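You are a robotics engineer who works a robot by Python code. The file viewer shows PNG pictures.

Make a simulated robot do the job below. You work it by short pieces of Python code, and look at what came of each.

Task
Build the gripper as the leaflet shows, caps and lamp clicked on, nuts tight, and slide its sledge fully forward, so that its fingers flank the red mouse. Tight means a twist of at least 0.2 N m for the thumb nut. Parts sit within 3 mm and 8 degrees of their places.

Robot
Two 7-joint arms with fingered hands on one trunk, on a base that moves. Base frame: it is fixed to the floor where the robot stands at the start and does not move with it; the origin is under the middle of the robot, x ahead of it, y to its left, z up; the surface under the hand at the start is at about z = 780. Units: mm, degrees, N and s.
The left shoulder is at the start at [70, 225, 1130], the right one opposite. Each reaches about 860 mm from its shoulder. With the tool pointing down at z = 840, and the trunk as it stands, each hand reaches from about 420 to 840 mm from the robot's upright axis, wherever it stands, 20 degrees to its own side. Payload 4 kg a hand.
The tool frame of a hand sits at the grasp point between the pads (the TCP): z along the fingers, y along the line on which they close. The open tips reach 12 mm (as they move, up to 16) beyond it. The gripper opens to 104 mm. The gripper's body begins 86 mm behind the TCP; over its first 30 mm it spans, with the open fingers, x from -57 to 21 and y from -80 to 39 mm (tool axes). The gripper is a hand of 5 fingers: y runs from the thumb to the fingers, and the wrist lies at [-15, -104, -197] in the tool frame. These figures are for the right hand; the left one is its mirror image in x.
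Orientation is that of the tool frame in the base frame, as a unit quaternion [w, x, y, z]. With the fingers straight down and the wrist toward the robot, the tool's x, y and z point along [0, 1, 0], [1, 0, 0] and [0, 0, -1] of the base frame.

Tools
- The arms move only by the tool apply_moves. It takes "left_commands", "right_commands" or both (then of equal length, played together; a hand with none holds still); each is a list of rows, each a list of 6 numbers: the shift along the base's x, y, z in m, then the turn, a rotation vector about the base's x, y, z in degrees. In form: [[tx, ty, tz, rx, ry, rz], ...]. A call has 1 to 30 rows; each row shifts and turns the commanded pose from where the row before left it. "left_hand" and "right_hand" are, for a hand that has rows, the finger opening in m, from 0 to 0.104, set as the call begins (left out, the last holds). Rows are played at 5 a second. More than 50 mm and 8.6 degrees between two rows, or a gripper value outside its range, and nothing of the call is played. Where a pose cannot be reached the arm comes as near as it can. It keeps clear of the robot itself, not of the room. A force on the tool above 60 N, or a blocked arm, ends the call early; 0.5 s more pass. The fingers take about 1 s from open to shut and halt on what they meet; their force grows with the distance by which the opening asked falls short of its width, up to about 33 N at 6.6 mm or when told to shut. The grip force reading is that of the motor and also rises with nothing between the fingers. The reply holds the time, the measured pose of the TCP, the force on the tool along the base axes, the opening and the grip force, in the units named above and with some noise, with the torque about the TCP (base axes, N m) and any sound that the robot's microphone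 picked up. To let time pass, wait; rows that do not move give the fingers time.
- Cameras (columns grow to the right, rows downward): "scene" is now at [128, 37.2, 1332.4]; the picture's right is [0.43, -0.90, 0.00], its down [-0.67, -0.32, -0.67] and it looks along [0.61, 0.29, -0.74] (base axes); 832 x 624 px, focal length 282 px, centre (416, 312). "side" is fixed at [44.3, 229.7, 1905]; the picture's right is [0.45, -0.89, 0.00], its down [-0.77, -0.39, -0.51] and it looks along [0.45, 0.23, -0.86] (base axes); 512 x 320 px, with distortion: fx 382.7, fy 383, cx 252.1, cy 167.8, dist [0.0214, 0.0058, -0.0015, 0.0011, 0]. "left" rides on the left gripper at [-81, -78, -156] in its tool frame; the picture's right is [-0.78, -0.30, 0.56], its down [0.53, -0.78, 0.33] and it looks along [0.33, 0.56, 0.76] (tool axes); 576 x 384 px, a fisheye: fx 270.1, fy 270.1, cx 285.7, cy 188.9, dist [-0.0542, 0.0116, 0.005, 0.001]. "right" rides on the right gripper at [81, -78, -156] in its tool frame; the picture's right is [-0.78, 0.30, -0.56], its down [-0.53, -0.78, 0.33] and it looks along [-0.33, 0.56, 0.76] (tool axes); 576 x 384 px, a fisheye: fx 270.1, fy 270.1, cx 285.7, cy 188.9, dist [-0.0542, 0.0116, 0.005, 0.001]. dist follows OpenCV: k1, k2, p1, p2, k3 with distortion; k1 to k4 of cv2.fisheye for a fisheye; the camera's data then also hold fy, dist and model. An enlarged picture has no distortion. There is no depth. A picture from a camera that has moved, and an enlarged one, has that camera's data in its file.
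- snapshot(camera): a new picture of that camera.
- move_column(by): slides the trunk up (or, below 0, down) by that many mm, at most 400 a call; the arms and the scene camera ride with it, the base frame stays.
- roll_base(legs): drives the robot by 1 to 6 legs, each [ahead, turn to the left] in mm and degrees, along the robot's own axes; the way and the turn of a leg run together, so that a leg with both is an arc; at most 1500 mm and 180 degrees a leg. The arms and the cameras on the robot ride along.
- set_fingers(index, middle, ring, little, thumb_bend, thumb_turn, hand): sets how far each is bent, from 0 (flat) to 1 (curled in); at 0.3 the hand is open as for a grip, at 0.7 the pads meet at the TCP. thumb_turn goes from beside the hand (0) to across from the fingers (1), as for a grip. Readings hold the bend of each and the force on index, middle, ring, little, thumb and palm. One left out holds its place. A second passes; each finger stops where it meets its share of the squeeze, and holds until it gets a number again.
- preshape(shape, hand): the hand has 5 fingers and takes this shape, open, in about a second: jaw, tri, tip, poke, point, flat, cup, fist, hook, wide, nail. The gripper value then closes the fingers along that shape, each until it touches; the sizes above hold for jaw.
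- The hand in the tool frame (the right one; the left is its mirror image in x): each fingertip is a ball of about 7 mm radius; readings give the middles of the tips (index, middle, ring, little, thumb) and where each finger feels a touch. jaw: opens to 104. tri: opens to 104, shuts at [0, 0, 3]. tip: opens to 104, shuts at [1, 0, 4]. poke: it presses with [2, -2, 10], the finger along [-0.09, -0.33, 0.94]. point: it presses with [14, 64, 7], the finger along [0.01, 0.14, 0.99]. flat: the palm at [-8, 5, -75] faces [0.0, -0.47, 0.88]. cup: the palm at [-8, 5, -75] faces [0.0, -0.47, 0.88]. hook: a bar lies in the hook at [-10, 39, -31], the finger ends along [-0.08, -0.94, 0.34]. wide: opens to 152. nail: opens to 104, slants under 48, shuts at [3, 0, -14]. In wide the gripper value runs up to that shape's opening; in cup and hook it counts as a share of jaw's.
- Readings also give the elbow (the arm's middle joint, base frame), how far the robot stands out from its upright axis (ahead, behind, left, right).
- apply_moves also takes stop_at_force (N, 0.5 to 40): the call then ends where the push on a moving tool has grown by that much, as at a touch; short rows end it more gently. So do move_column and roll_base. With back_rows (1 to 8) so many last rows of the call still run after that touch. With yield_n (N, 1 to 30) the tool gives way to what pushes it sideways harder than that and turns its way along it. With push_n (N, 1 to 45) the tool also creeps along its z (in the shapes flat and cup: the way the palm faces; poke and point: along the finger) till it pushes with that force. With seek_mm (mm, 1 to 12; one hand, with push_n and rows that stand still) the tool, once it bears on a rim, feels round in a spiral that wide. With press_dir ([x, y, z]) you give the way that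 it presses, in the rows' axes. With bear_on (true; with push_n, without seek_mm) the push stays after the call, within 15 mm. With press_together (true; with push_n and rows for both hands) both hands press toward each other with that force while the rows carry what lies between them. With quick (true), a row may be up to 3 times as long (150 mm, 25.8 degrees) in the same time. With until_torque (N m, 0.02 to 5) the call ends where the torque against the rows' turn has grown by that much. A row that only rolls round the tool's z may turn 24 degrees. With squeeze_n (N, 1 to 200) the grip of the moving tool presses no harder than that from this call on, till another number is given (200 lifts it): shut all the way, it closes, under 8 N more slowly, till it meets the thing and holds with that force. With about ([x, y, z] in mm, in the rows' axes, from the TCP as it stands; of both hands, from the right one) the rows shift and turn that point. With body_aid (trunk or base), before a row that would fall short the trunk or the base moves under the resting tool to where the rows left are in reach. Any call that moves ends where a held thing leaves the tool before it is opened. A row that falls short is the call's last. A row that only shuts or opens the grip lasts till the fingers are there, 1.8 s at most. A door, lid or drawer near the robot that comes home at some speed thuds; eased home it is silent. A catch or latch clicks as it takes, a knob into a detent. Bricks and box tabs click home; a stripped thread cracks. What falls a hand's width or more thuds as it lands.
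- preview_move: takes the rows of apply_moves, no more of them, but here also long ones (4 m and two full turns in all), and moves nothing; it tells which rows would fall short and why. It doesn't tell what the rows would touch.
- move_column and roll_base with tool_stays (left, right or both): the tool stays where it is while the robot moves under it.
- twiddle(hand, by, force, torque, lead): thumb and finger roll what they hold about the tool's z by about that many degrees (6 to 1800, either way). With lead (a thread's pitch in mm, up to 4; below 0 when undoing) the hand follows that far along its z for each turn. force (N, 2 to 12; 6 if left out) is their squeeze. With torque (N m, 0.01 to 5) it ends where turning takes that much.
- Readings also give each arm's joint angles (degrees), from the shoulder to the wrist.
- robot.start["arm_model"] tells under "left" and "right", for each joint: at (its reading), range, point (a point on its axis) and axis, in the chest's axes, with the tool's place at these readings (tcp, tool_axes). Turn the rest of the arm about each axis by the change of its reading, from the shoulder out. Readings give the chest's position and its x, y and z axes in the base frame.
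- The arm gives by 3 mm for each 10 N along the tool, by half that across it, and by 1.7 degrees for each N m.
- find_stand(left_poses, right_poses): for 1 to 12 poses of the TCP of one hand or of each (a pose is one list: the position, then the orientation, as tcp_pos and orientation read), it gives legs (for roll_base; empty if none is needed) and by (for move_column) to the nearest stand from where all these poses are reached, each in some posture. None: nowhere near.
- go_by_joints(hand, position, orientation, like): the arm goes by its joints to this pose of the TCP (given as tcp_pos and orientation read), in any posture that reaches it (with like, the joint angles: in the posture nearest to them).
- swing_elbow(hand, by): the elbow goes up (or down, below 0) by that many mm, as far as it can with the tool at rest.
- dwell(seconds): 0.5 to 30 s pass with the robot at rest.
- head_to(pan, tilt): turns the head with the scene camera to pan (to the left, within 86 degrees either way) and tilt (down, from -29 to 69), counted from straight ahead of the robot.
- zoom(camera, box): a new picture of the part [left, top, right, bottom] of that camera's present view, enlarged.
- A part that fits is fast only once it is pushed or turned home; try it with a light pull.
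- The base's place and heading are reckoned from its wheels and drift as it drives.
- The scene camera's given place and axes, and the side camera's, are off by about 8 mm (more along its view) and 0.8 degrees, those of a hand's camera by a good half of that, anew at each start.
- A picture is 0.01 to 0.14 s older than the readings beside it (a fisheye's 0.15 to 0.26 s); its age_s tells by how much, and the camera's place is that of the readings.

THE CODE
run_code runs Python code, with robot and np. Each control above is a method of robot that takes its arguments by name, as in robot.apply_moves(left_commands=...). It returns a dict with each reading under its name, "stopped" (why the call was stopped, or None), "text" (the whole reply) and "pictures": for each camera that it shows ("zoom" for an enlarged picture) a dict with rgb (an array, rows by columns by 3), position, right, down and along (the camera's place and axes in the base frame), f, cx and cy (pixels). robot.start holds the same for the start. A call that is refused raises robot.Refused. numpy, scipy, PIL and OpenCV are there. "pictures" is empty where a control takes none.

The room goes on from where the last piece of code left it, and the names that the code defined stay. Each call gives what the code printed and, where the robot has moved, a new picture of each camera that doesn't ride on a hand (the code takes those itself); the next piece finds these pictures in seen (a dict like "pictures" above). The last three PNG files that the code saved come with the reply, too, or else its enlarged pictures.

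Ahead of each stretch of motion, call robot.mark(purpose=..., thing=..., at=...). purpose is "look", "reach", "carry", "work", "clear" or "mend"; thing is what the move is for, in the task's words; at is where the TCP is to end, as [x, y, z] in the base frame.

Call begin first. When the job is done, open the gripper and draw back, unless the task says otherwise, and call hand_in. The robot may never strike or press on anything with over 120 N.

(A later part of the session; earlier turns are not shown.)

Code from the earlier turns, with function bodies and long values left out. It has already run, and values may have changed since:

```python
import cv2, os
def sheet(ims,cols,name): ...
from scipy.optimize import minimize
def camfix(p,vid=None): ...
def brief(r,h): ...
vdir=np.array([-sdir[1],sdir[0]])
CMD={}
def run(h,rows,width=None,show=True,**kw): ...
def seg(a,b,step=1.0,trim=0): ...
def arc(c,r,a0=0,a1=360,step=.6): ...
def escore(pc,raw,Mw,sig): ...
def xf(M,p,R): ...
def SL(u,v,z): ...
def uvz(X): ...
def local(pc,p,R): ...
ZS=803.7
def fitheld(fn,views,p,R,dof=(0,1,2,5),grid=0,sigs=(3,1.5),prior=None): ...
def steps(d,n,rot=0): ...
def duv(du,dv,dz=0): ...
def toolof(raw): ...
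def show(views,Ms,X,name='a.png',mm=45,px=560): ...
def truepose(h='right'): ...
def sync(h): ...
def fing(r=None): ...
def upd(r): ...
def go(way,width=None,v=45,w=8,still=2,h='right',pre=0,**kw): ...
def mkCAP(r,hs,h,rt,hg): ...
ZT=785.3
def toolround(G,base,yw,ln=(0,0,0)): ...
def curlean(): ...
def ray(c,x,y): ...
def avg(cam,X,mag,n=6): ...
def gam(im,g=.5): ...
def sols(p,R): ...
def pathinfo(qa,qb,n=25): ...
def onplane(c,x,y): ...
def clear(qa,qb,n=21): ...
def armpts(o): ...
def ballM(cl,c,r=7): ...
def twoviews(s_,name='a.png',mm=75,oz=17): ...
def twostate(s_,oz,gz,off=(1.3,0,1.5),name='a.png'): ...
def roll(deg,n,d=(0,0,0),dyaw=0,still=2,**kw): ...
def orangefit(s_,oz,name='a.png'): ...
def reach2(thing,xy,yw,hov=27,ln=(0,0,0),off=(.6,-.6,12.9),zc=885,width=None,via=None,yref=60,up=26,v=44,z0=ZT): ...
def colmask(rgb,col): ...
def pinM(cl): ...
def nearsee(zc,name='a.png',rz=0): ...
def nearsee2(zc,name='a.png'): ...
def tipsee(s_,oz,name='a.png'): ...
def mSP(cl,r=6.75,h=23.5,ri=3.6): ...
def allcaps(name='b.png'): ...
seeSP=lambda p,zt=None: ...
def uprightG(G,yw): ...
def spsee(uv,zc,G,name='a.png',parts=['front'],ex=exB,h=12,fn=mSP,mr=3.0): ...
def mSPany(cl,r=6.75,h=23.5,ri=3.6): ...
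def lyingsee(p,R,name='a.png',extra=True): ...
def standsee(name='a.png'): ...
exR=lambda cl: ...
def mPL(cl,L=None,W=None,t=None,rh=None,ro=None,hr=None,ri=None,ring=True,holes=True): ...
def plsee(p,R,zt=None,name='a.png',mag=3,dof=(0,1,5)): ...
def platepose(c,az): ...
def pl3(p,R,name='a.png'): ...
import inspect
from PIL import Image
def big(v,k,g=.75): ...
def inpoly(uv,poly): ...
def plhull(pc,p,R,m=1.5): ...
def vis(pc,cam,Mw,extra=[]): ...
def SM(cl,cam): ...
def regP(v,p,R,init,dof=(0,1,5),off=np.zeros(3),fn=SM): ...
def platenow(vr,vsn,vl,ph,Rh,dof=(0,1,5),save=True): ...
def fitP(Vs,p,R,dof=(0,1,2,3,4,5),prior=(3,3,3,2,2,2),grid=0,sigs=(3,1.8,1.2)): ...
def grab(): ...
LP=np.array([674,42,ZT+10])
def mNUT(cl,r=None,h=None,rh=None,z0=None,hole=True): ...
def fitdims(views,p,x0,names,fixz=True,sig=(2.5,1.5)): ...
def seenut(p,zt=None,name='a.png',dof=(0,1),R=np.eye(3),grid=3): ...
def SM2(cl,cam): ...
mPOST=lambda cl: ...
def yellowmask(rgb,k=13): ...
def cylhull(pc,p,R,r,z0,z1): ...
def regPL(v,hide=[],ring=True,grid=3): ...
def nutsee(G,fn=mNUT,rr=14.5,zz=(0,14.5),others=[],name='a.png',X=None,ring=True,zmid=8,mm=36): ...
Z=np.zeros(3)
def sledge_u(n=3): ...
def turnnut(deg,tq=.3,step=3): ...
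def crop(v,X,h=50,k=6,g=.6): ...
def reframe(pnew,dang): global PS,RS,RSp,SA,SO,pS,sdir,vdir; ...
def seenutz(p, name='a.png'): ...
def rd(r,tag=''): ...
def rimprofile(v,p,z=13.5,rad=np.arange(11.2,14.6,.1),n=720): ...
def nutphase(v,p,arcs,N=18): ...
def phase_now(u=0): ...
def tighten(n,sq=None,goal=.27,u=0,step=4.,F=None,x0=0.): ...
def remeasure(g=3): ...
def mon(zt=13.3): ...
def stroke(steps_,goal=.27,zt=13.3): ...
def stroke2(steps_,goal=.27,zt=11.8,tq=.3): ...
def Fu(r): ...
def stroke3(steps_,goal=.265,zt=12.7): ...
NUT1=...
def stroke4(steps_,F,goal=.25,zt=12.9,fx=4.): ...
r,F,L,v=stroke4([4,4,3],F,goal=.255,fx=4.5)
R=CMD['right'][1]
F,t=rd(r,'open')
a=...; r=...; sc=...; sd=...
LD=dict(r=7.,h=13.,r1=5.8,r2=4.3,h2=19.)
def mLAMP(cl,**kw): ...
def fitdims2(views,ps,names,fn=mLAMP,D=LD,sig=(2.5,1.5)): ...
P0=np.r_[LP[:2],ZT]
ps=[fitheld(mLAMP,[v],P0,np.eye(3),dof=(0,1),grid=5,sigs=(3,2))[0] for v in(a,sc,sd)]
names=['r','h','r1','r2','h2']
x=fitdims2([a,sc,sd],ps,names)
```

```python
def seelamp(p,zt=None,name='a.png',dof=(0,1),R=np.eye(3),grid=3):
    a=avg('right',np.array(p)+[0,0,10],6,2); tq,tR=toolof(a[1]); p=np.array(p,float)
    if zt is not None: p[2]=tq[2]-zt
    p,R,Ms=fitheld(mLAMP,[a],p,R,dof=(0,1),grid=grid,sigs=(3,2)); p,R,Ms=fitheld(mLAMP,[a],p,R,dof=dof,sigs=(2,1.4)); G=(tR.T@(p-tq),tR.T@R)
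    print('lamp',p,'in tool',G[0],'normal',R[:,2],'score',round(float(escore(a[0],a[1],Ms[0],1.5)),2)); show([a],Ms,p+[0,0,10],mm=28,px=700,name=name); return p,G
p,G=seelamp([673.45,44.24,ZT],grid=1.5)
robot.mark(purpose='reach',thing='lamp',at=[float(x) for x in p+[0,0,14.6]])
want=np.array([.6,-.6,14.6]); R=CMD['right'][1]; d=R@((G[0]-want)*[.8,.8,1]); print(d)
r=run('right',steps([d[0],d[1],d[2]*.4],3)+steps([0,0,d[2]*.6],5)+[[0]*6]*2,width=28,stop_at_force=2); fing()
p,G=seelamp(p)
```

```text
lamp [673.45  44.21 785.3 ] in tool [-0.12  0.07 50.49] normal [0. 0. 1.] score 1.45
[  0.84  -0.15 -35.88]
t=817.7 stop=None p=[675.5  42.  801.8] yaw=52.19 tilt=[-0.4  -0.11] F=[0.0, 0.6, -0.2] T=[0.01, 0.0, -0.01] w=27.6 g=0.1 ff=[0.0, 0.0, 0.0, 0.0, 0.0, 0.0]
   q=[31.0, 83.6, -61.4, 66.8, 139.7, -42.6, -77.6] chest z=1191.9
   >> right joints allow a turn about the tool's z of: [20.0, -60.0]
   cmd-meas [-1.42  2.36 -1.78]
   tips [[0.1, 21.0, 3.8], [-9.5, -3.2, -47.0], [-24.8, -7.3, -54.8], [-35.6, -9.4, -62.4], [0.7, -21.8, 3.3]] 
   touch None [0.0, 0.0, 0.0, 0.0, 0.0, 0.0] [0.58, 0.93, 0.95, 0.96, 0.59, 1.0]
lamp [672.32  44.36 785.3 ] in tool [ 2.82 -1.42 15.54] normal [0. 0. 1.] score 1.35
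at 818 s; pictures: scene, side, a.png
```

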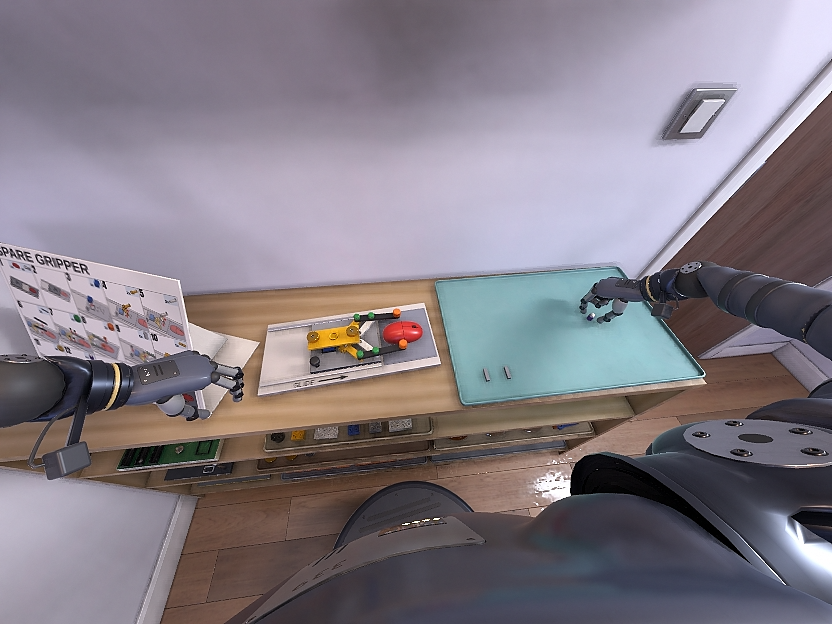

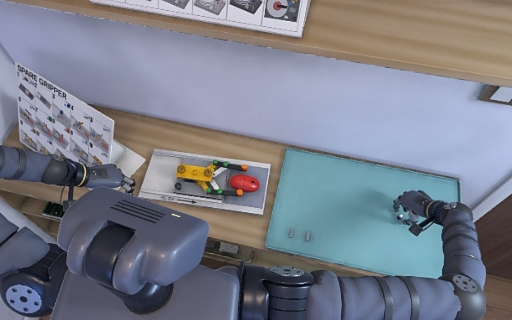

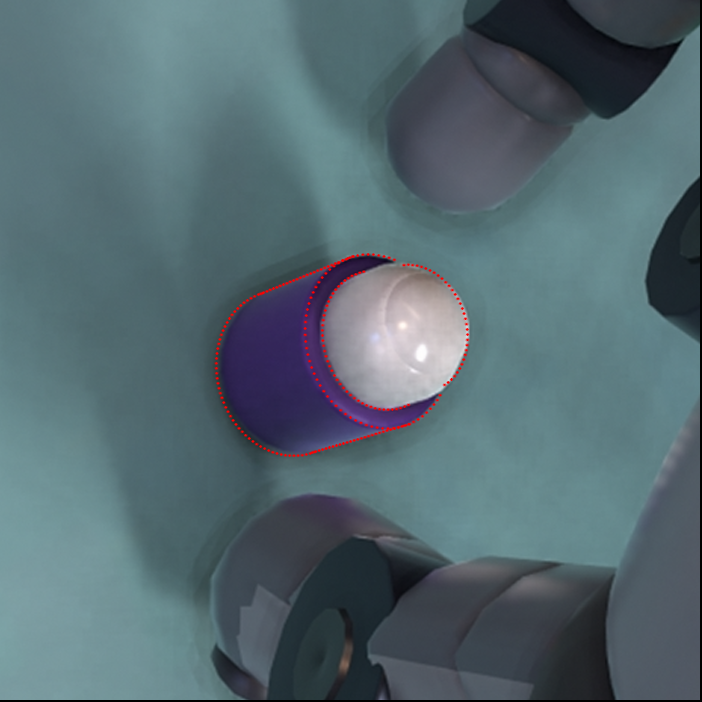

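```python
e=G[0]-want; d=R@(e*[.62,.5,.9]); print(d)
r=run('right',steps(d,1)+[[0]*6]*3); p,G=seelamp(p)
e=G[0]-want
if abs(e[0])<1.0 and abs(e[1])<1.8 and e[2]<1.0:
    r=run('right',[[0]*6]*5,width=0,squeeze_n=12); fing(); p,G=seelamp(p,name='b.png')
```

```text
[-1.34  0.51 -0.85]
t=818.5 stop=None p=[675.2  43.  800.5] yaw=52.19 tilt=[-0.4  -0.11] F=[-0.2, -0.7, 0.4] T=[0.01, -0.01, 0.0] w=27.9 g=0.1 ff=[0.0, 0.1, 0.0, 0.0, 0.0, 0.0]
   q=[30.7, 83.7, -61.5, 67.1, 139.8, -42.3, -77.7] chest z=1191.9
   >> right joints allow a turn about the tool's z of: [20.0, -60.0]
   cmd-meas [-2.46  1.87 -1.33]
lamp [673.43  43.93 785.3 ] in tool [ 0.53 -0.35 14.88] normal [0. 0. 1.] score 1.36
t=820.6 stop=None p=[675.3  43.  800.5] yaw=52.19 tilt=[-0.4  -0.11] F=[0.2, 0.1, 0.5] T=[-0.03, 0.02, 0.01] w=10.5 g=11.6 ff=[10.6, 0.0, 0.0, 0.0, 10.5, 0.0]
   q=[30.7, 83.7, -61.5, 67.1, 139.8, -42.3, -77.7] chest z=1191.9
   >> right joints allow a turn about the tool's z of: [20.0, -60.0]
   cmd-meas [-2.56  1.87 -1.33]
   tips [[2.0, 9.7, 4.0], [-9.3, -2.7, -56.3], [-25.2, -7.4, -64.5], [-35.5, -6.7, -69.4], [0.5, -12.4, 1.6]] 
   touch [[1.0, 5.7, 3.7], None, None, None, [0.9, -8.1, 3.0]] [10.6, 0.0, 0.0, 0.0, 10.5, 0.0] [0.67, 0.99, 1.0, 1.0, 0.65, 1.0]
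lamp [673.1   43.91 785.3 ] in tool [ 0.84 -0.67 14.9 ] normal [0. 0. 1.] score 1.09
at 821 s; pictures: scene, side, a.png, b.png
```

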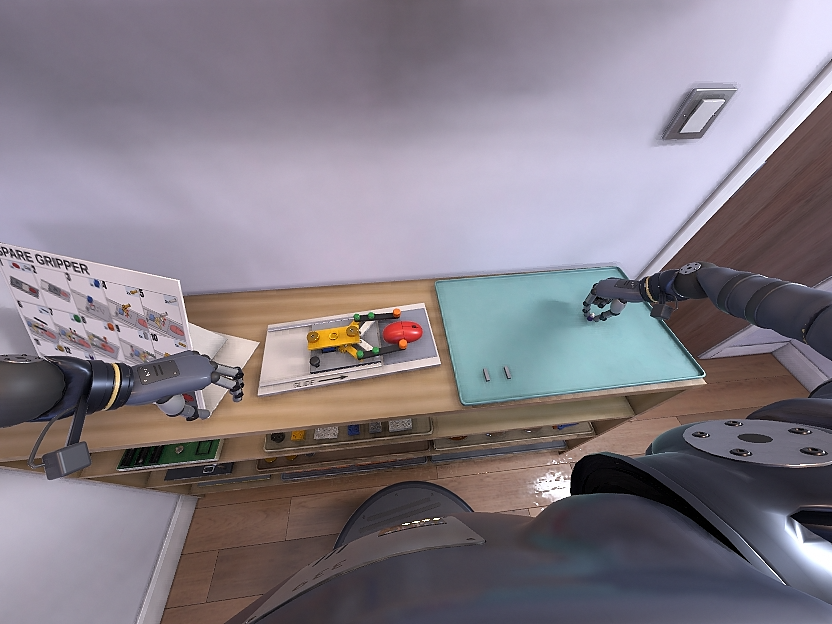

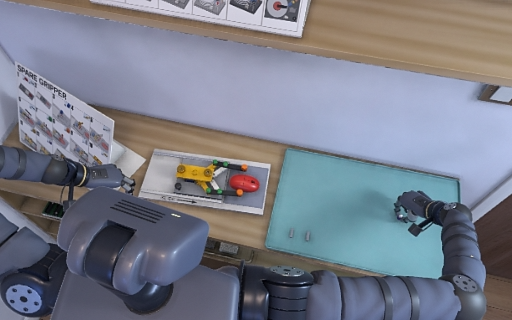

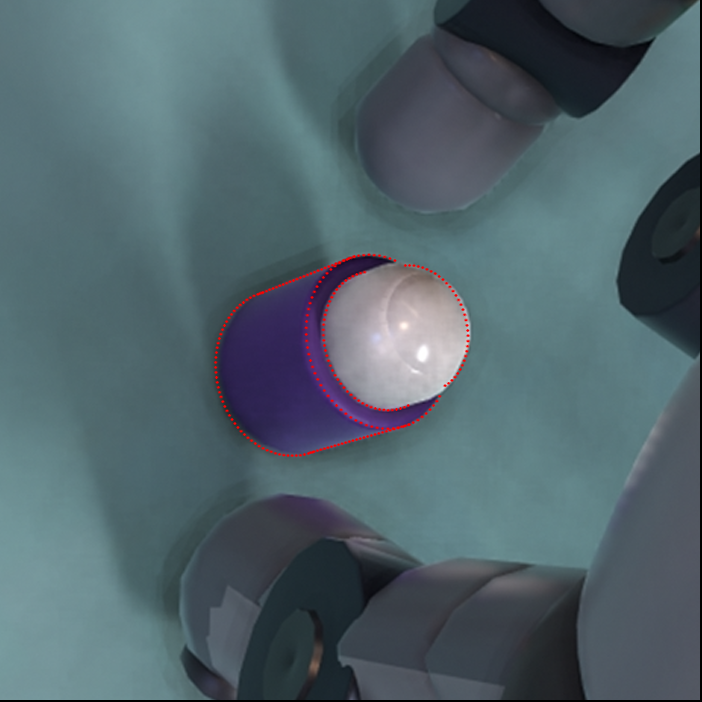

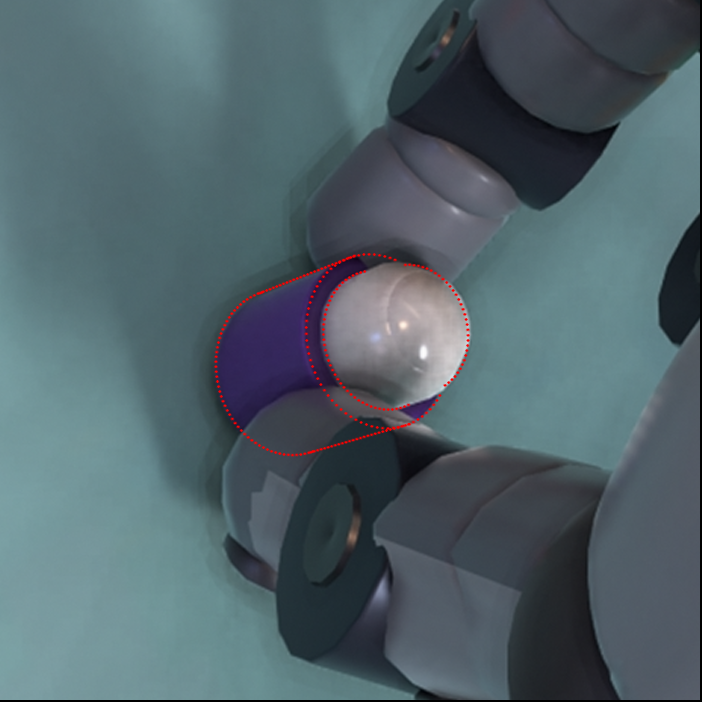

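```python
GL=G; sync('right')
base=SL(44,.35,ZS+1.2+29.1+5+6)+[-.6,1.0,0]; ywL=106
robot.mark(purpose='carry',thing='lamp',at=[float(x) for x in toolround(GL,base-[0,0,11],ywL,np.zeros(3))])
r=run('right',steps(duv(-3,0,24),3)+[[0]*6]); fing()
tq,tR=truepose(); p,G=seelamp(tq+tR@GL[0],dof=(0,1,3,4),R=tR@GL[1],grid=1.5)
if r['right_gripper_width']>7 and np.abs(G[0][:2]-GL[0][:2]).max()<2:
    tp=toolround(GL,base,ywL,np.zeros(3))+duv(1.5,2.2,0); p0=CMD['right'][0]; y0,l0=curlean(); uv0=uvz(p0)
    r=go([(SL(uv0[0]-55,uv0[1]*.95,858),y0+1,Z),(SL(440,uv0[1]*.5,882),66,Z),(SL(170,0,888),96,Z),(tp+duv(30,0,23),ywL-1,Z),(tp+duv(3,0,10),ywL,Z),(tp,ywL,Z)],v=42,w=7,still=3); fing()
    NUT2=(SL(88,.8,ZS+29.3),np.eye(3),14.5,0,14)
    uL,RL,Gl,vs=nutsee(GL,fn=mLAMP,rr=8,zz=(0,22),others=[NUT1,NUT2],name='b.png',mm=30,zmid=10)
```

```text
t=821.8 stop=None p=[673.9  45.4 824.3] yaw=52.19 tilt=[-0.4  -0.11] F=[0.0, 0.3, 0.1] T=[0.01, 0.02, 0.02] w=10.5 g=11.6 ff=[10.5, 0.1, 0.0, 0.1, 10.6, 0.1]
   q=[31.7, 86.5, -60.6, 70.6, 137.9, -42.9, -74.2] chest z=1191.9
   >> right joints allow a turn about the tool's z of: [20.0, -70.0]
   cmd-meas [-0.66  1.47 -0.1 ]
   tips [[2.0, 9.7, 4.0], [-8.2, -2.3, -59.3], [-25.0, -3.5, -65.2], [-36.8, -4.5, -70.2], [0.5, -12.4, 1.6]] 
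   touch [[0.8, 6.5, 3.7], None, None, None, [0.8, -7.6, 3.3]] [10.5, 0.1, 0.0, 0.1, 10.6, 0.1] [0.67, 1.0, 1.0, 1.0, 0.65, 1.0]
lamp [671.18  45.71 809.01] in tool [ 0.72 -0.95 14.9 ] normal [-0.    0.03  1.  ] score 1.24
rows 21 wall 126
t=826.1 stop=None p=[501.5 681.8 860.7] yaw=105.74 tilt=[-0.14  0.21] F=[-0.1, -0.7, 0.0] T=[-0.02, 0.0, 0.0] w=10.5 g=12.2 ff=[10.2, 0.0, 0.0, 0.1, 10.4, 0.0]
   q=[61.4, 18.1, -72.5, 83.6, 78.0, -60.3, -26.7] chest z=1193.6
   >> right joints allow a turn about the tool's z of: [190.0, -90.0]
   cmd-meas [ 0.72  1.16 -0.8 ]
   tips [[2.0, 9.7, 4.0], [-8.2, -2.3, -59.3], [-25.0, -3.5, -65.2], [-36.8, -4.5, -70.2], [1.4, -12.6, 2.7]] 
   touch [[1.9, 6.1, 4.5], None, None, None, [2.6, -8.3, 3.3]] [10.2, 0.0, 0.0, 0.1, 10.4, 0.0] [0.67, 1.0, 1.0, 1.0, 0.65, 1.0]
reg [array([-2.75,  1.49,  1.2 ]), array([ 0.88, -0.38,  1.55]), array([0.01, 0.72, 3.75])]
pred [46.1   0.21 40.17] [0.   0.01 1.  ]
fit3 [46.68 -1.29 41.5 ]
fit5 [47.24 -1.31 41.6 ] [-0.04  0.01  1.  ] mid [46.86 -1.22 51.59]
in tool [ 2.33 -1.86 13.47] [-0.    0.04 -1.  ]
at 826 s; pictures: scene, side, a.png, b.png
```

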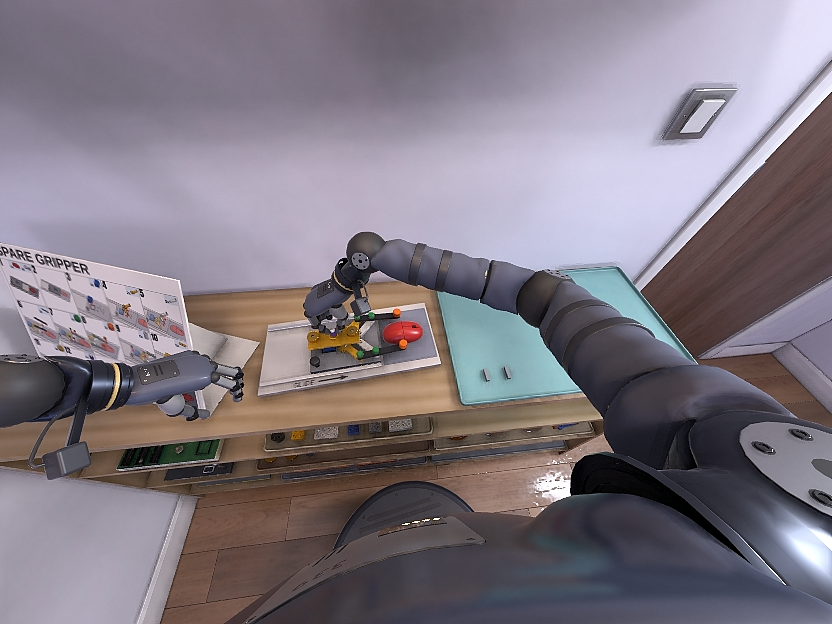

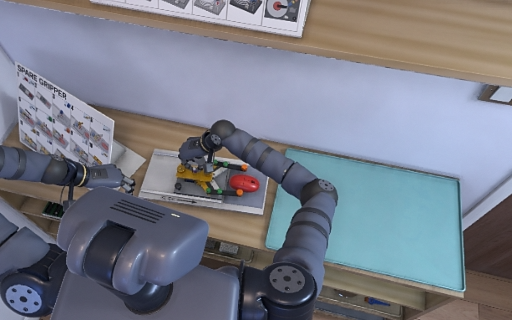

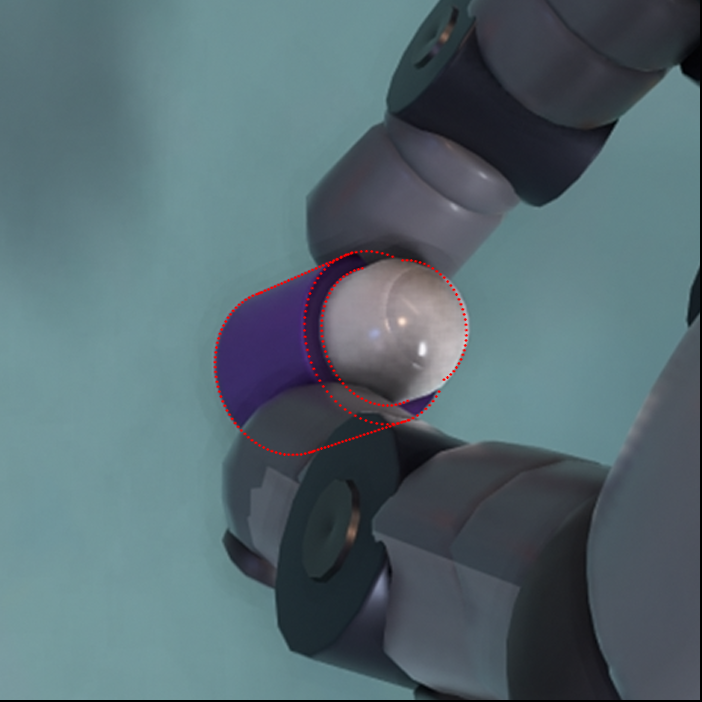

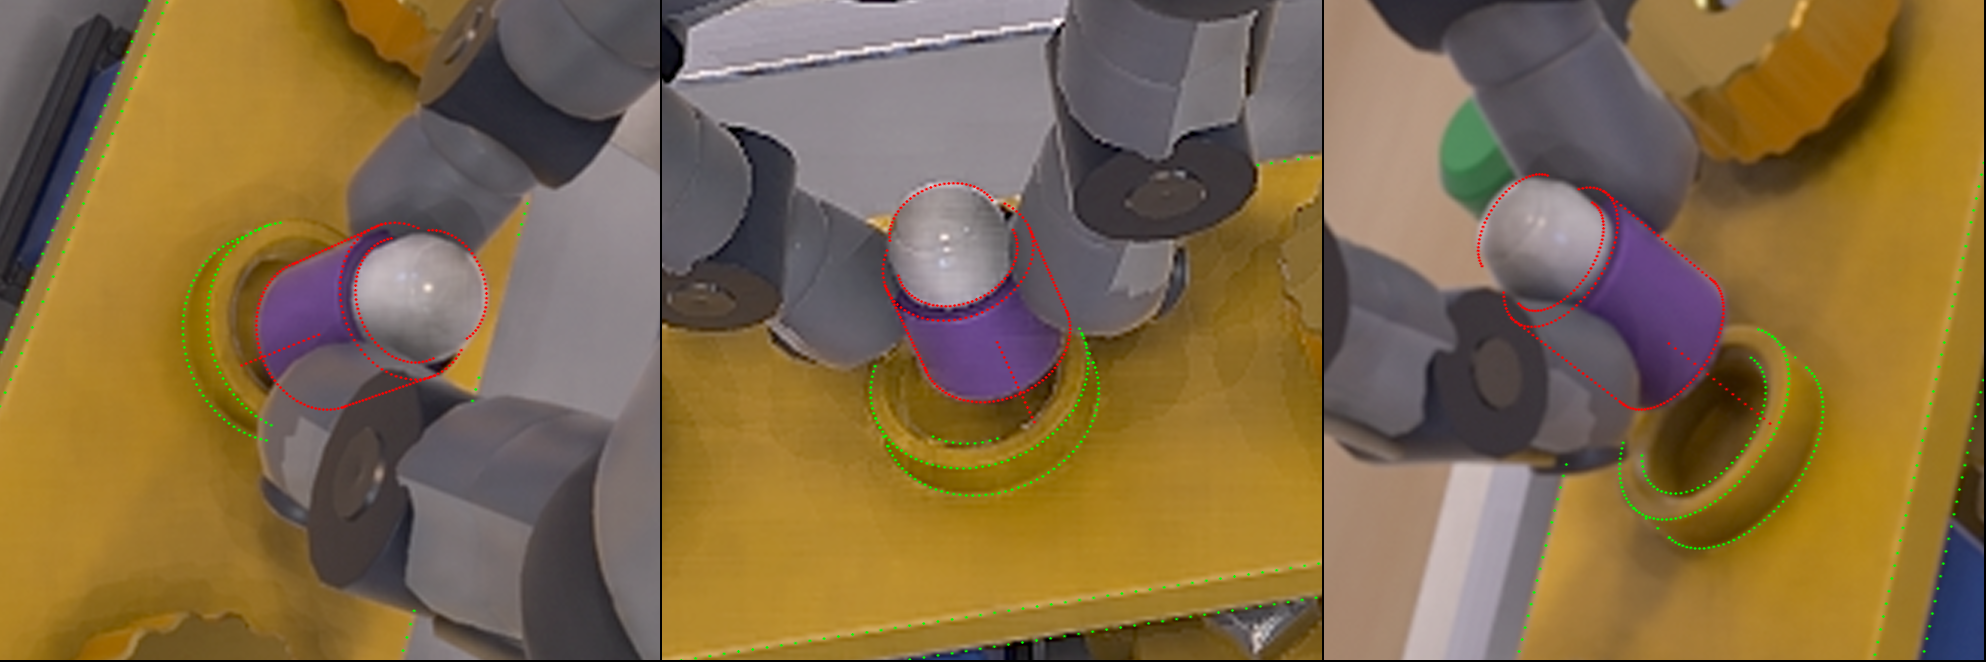

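```python
GL=(Gl[0]*.6+GL[0]*.4,Gl[1])
d=duv(-1.8,1.2,-3.8); w=np.r_[vdir,0]*1.7
r=run('right',[[*(d/3000),*(w/3)]]*3+[[0]*6]*3); fing()
uL,RL,Gl,vs=nutsee(GL,fn=mLAMP,rr=8,zz=(0,22),others=[NUT1,NUT2],name='b.png',mm=30,zmid=10)
```

```text
t=827.3 stop=None p=[502.4 684.8 856.8] yaw=105.99 tilt=[1.9 0.5] F=[0.3, 0.5, 0.1] T=[-0.01, -0.01, -0.02] w=10.5 g=12.1 ff=[10.3, 0.0, 0.0, 0.1, 10.3, 0.1]
   q=[60.3, 18.2, -71.8, 83.0, 78.5, -58.6, -28.6] chest z=1193.6
   >> right joints allow a turn about the tool's z of: [190.0, -90.0]
   cmd-meas [ 0.41  0.24 -0.7 ]
   tips [[2.0, 9.7, 4.0], [-8.2, -2.3, -59.3], [-25.0, -3.5, -65.2], [-36.8, -4.5, -70.2], [1.4, -12.6, 2.7]] 
   touch [[2.1, 5.0, 3.6], None, None, None, [1.9, -8.1, 2.5]] [10.3, 0.0, 0.0, 0.1, 10.3, 0.1] [0.67, 1.0, 1.0, 1.0, 0.65, 1.0]
reg [array([-0.71,  0.95,  1.2 ]), array([ 0.89, -0.54,  1.55]), array([-0.05,  0.4 ,  3.75])]
pred [43.19  1.63 39.01] [-0.  0.  1.]
fit3 [43.52  1.53 37.78]
fit5 [43.7   1.28 37.85] [-0.03  0.03  1.  ] mid [43.4   1.62 47.84]
in tool [ 2.06 -1.95 15.18] [-0.03  0.06 -1.  ]
at 827 s; pictures: scene, side, b.png
```

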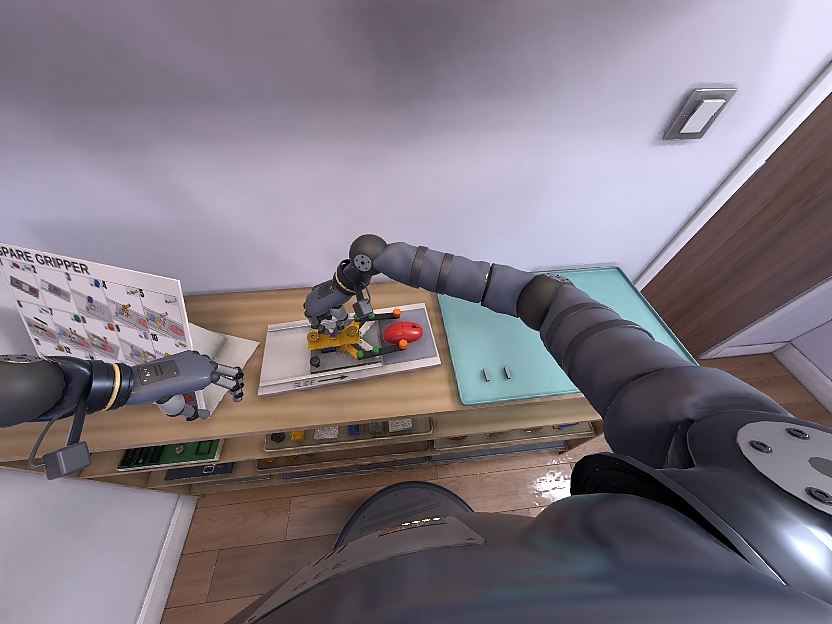

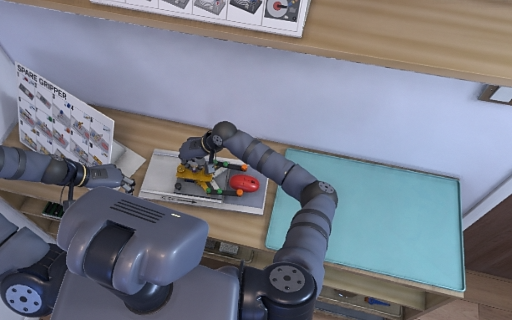

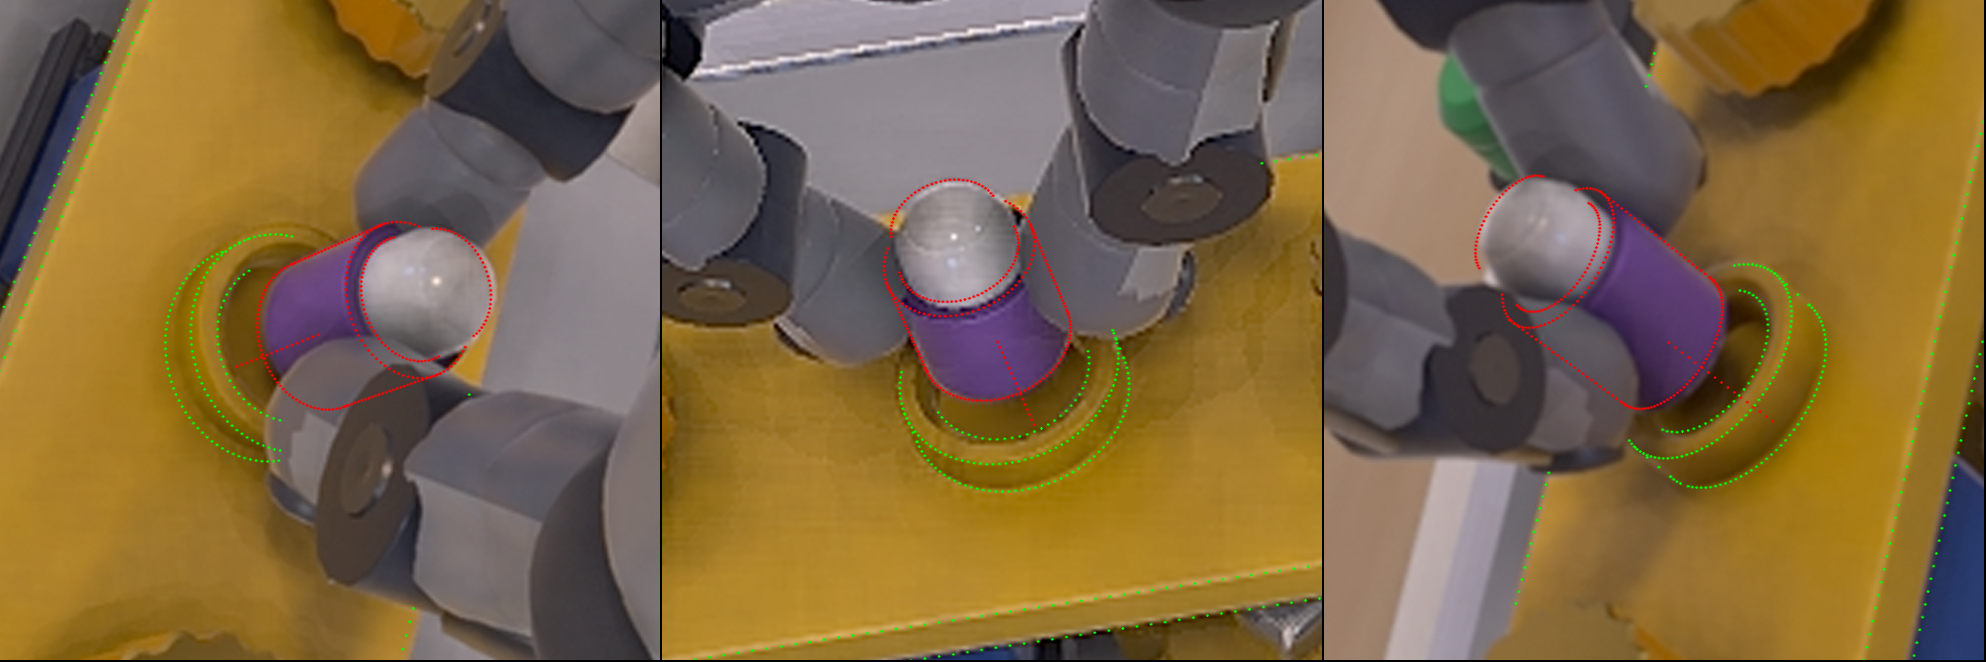

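```python
z0=truepose()[0][2]
r=run('right',steps(duv(.25,-.7,-1.2),1)+steps([0,0,-8.5],6)+[[0]*6],stop_at_force=2.5); fing(); print('sunk',z0-truepose()[0][2])
uL,RL,Gl,vs=nutsee(GL,fn=mLAMP,rr=8,zz=(0,22),others=[NUT1,NUT2],name='b.png',mm=30,zmid=10)
```

```text
t=828.8 stop=stopped in row 5 (right hand): the force on the tool changed by as much as was asked; the commanded pose now lies on the row's line, as far along as the tool got p=[501.6 684.5 852.7] yaw=105.99 tilt=[1.78 0.48] F=[-0.4, 0.3, 0.0] T=[0.0, -0.01, -0.01] w=10.5 g=12.1 ff=[10.5, 0.0, 0.0, 0.1, 10.6, 0.0]
   q=[59.9, 18.1, -71.9, 82.7, 78.3, -58.3, -28.8] chest z=1193.6
   >> right joints allow a turn about the tool's z of: [190.0, -90.0]
   >> stopped in row 5 (right hand): the force on the tool changed by as much as was asked; the commanded pose now lies on the row's line, as far along as the tool got
   cmd-meas [-1.25  0.65 -0.92]
   tips [[2.0, 9.7, 4.0], [-8.2, -2.3, -59.3], [-25.0, -3.5, -65.2], [-36.8, -4.5, -70.2], [1.4, -12.6, 2.7]] 
   touch [[2.1, 5.7, 3.9], None, None, None, [2.7, -8.1, 2.8]] [10.5, 0.0, 0.0, 0.1, 10.6, 0.0] [0.68, 1.0, 1.0, 1.0, 0.65, 1.0]
sunk 6.203323479630967
reg [array([-1.63,  0.29,  1.2 ]), array([ 0.73, -0.4 ,  1.55]), array([ 0.2 , -0.11,  3.75])]
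pred [42.73  1.73 32.81] [-0.01  0.    1.  ]
fit3 [43.68  0.91 32.99]
fit5 [44.   -0.49 32.73] [-0.02  0.1   0.99] mid [43.79  0.55 42.67]
in tool [ 3.91 -2.73 14.08] [-0.1   0.06 -0.99]
at 829 s; pictures: scene, side, b.png
```

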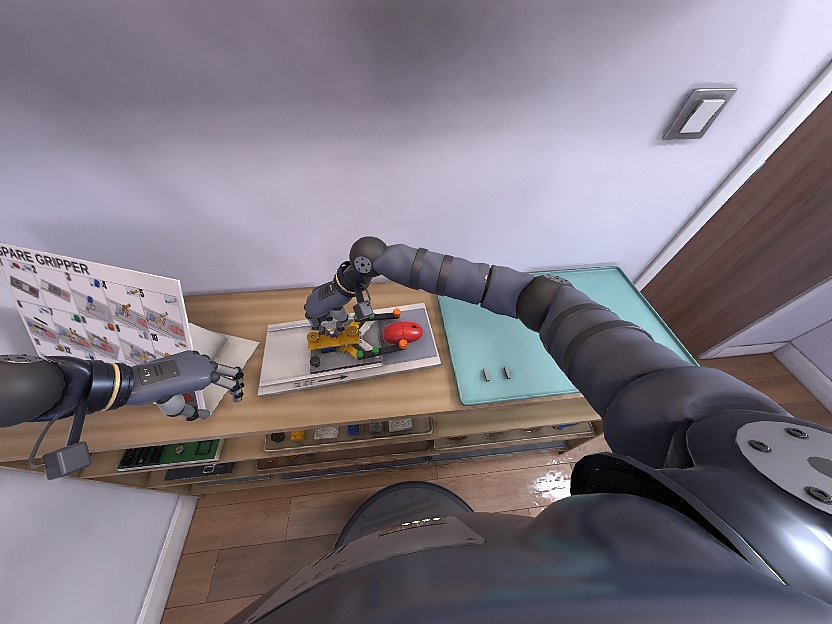

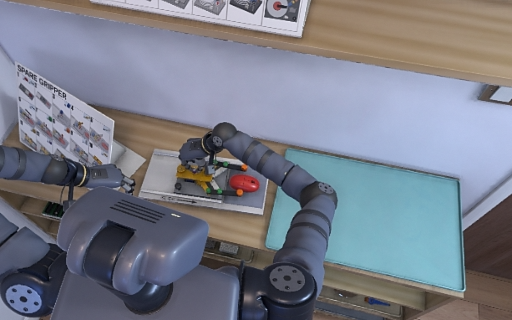

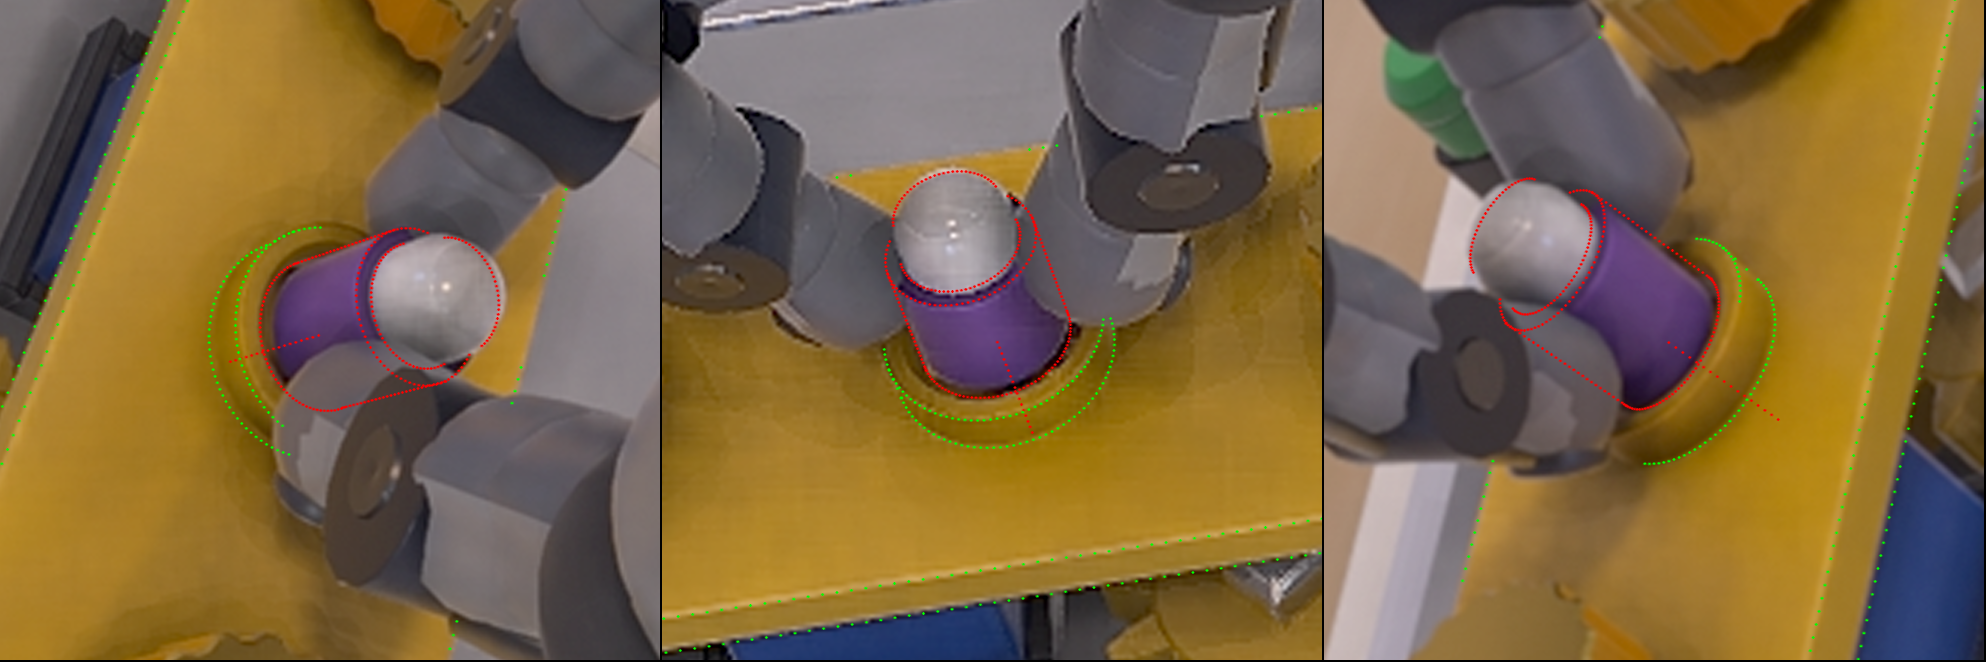

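```python
robot.mark(purpose='work',thing='lamp',at=[float(x) for x in truepose()[0]-[0,0,4]])
z0=truepose()[0][2]
r=run('right',steps(duv(.15,-.4,-.3),1)+steps([0,0,-7],7)+[[0]*6],stop_at_force=9); fing(); print('sunk',z0-truepose()[0][2])
tq,tR=truepose(); Gg=(tR.T@(SL(44,.35,ZS+30)+vs[0][3]-tq),tR.T)
uL,RL,Gl,vs=nutsee(Gg,fn=mLAMP,rr=8,zz=(0,22),others=[NUT1,NUT2],name='b.png',mm=30,zmid=10)
```

```text
t=831.5 stop=stopped in row 9 (right hand): the held thing left the tool; the commanded pose is now the measured one p=[501.5 683.  850. ] yaw=105.99 tilt=[1.91 0.38] F=[-2.0, -0.8, 8.7] T=[-0.05, 0.05, 0.03] w=0.0 g=9.0 ff=[0.1, 0.0, 0.0, 0.0, 0.1, 0.0]
   q=[59.6, 18.2, -71.9, 82.7, 78.2, -58.1, -29.0] chest z=1193.2
   >> right joints allow a turn about the tool's z of: [130.0, -90.0]
   >> stopped in row 9 (right hand): the held thing left the tool; the commanded pose is now the measured one
   cmd-meas [-0.99 -1.17 -2.71]
   tips [[2.5, 4.2, 3.9], [-8.9, -3.8, -46.8], [-24.8, -6.9, -55.3], [-37.0, -7.3, -62.5], [-0.7, -8.2, 2.5]] 
   touch None [0.1, 0.0, 0.0, 0.0, 0.1, 0.0] [0.7, 0.93, 0.95, 0.96, 0.7, 1.0]
sunk 5.766759496818395
reg [array([-0.14,  4.17,  1.2 ]), array([ 2.28, -2.83,  1.55]), array([-4.59,  8.4 ,  3.75])]
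pred [47.24 -2.24 30.  ] [ 0. -0.  1.]
fit3 [45.57  0.26 28.19]
fit5 [49.47  4.24 27.79] [-0.25 -0.12  0.96] mid [47.01  3.   37.4 ]
in tool [-2.43 -3.34 13.24] [ 0.13  0.27 -0.95]
at 832 s; pictures: scene, side, b.png
```

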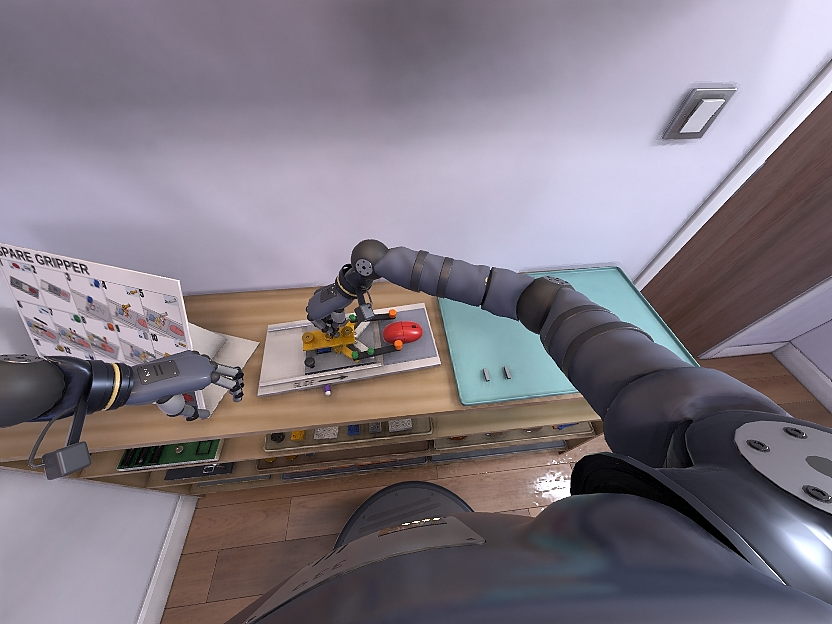

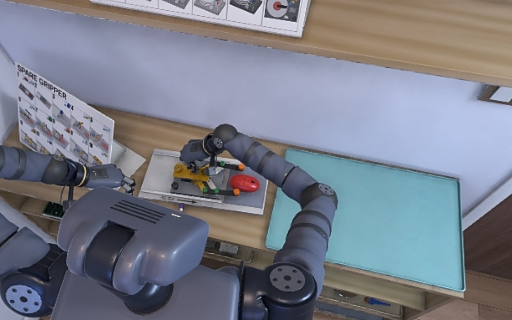

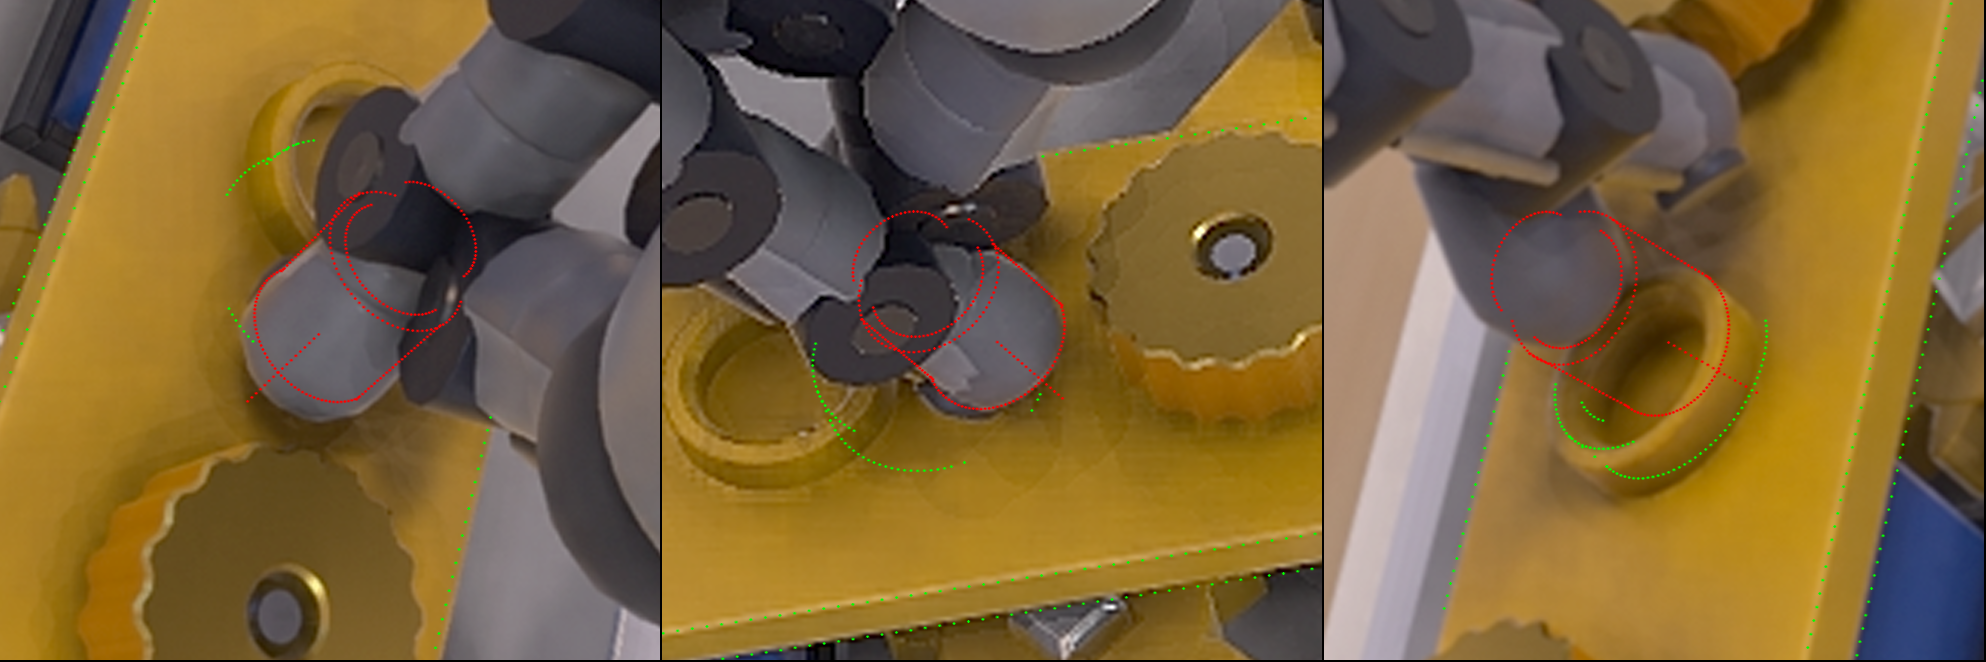

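```python
print([l for l in r['text'].split('\n') if 'heard' in l])
z=robot.zoom(camera='scene',box=[259,338,397,442])['pictures']['zoom']; z['cam']='scene'; zc=camfix(z)
Image.fromarray(cv2.resize(gam(z['rgb'],.8),None,fx=1.6,fy=1.6,interpolation=cv2.INTER_CUBIC)).save('a.png')
s3=avg('scene',SL(70,-20,ZS+10),3.6,2); Image.fromarray(big(s3,1.6)).save('b.png')
l3=avg('left',SL(50,-70,ZS),3,2); Image.fromarray(big(l3,1.8)).save('c.png')
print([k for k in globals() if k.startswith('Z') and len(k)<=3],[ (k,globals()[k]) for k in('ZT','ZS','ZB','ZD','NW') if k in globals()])
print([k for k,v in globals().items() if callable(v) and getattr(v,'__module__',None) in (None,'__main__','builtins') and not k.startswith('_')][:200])
```

```text
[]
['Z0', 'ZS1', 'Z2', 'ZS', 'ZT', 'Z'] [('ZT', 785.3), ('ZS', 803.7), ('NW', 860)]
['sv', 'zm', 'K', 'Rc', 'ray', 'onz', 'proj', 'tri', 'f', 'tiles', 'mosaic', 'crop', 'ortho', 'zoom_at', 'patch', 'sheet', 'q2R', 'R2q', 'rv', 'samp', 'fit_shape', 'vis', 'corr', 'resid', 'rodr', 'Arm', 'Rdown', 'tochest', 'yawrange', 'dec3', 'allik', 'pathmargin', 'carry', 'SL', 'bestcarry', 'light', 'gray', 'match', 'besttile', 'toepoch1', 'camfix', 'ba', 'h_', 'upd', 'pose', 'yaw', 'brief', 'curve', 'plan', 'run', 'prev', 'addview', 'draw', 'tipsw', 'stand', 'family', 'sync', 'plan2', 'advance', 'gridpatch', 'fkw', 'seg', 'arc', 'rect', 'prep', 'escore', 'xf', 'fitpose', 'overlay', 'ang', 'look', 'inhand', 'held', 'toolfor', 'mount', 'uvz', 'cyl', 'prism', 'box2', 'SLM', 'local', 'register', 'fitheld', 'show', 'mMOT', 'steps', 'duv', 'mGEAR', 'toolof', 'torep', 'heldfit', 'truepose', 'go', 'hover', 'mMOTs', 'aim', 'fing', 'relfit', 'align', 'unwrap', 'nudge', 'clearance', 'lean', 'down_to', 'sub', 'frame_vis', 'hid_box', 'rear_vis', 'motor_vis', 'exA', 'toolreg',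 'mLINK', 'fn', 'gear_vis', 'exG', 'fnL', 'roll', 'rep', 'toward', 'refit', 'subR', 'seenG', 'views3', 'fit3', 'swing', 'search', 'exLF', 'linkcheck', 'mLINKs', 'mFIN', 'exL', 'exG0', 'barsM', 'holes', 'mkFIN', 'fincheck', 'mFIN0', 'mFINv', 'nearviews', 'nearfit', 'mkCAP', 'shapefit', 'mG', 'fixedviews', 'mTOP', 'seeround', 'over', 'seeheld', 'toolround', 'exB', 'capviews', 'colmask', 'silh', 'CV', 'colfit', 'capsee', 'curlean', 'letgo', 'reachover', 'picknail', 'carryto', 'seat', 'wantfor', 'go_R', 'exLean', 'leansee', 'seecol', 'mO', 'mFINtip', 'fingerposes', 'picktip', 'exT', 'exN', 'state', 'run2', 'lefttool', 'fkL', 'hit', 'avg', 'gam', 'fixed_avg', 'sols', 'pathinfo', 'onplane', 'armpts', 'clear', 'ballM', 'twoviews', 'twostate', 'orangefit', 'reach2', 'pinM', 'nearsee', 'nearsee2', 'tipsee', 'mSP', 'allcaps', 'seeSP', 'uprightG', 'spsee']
at 832 s; pictures: a.png, b.png, c.png
```

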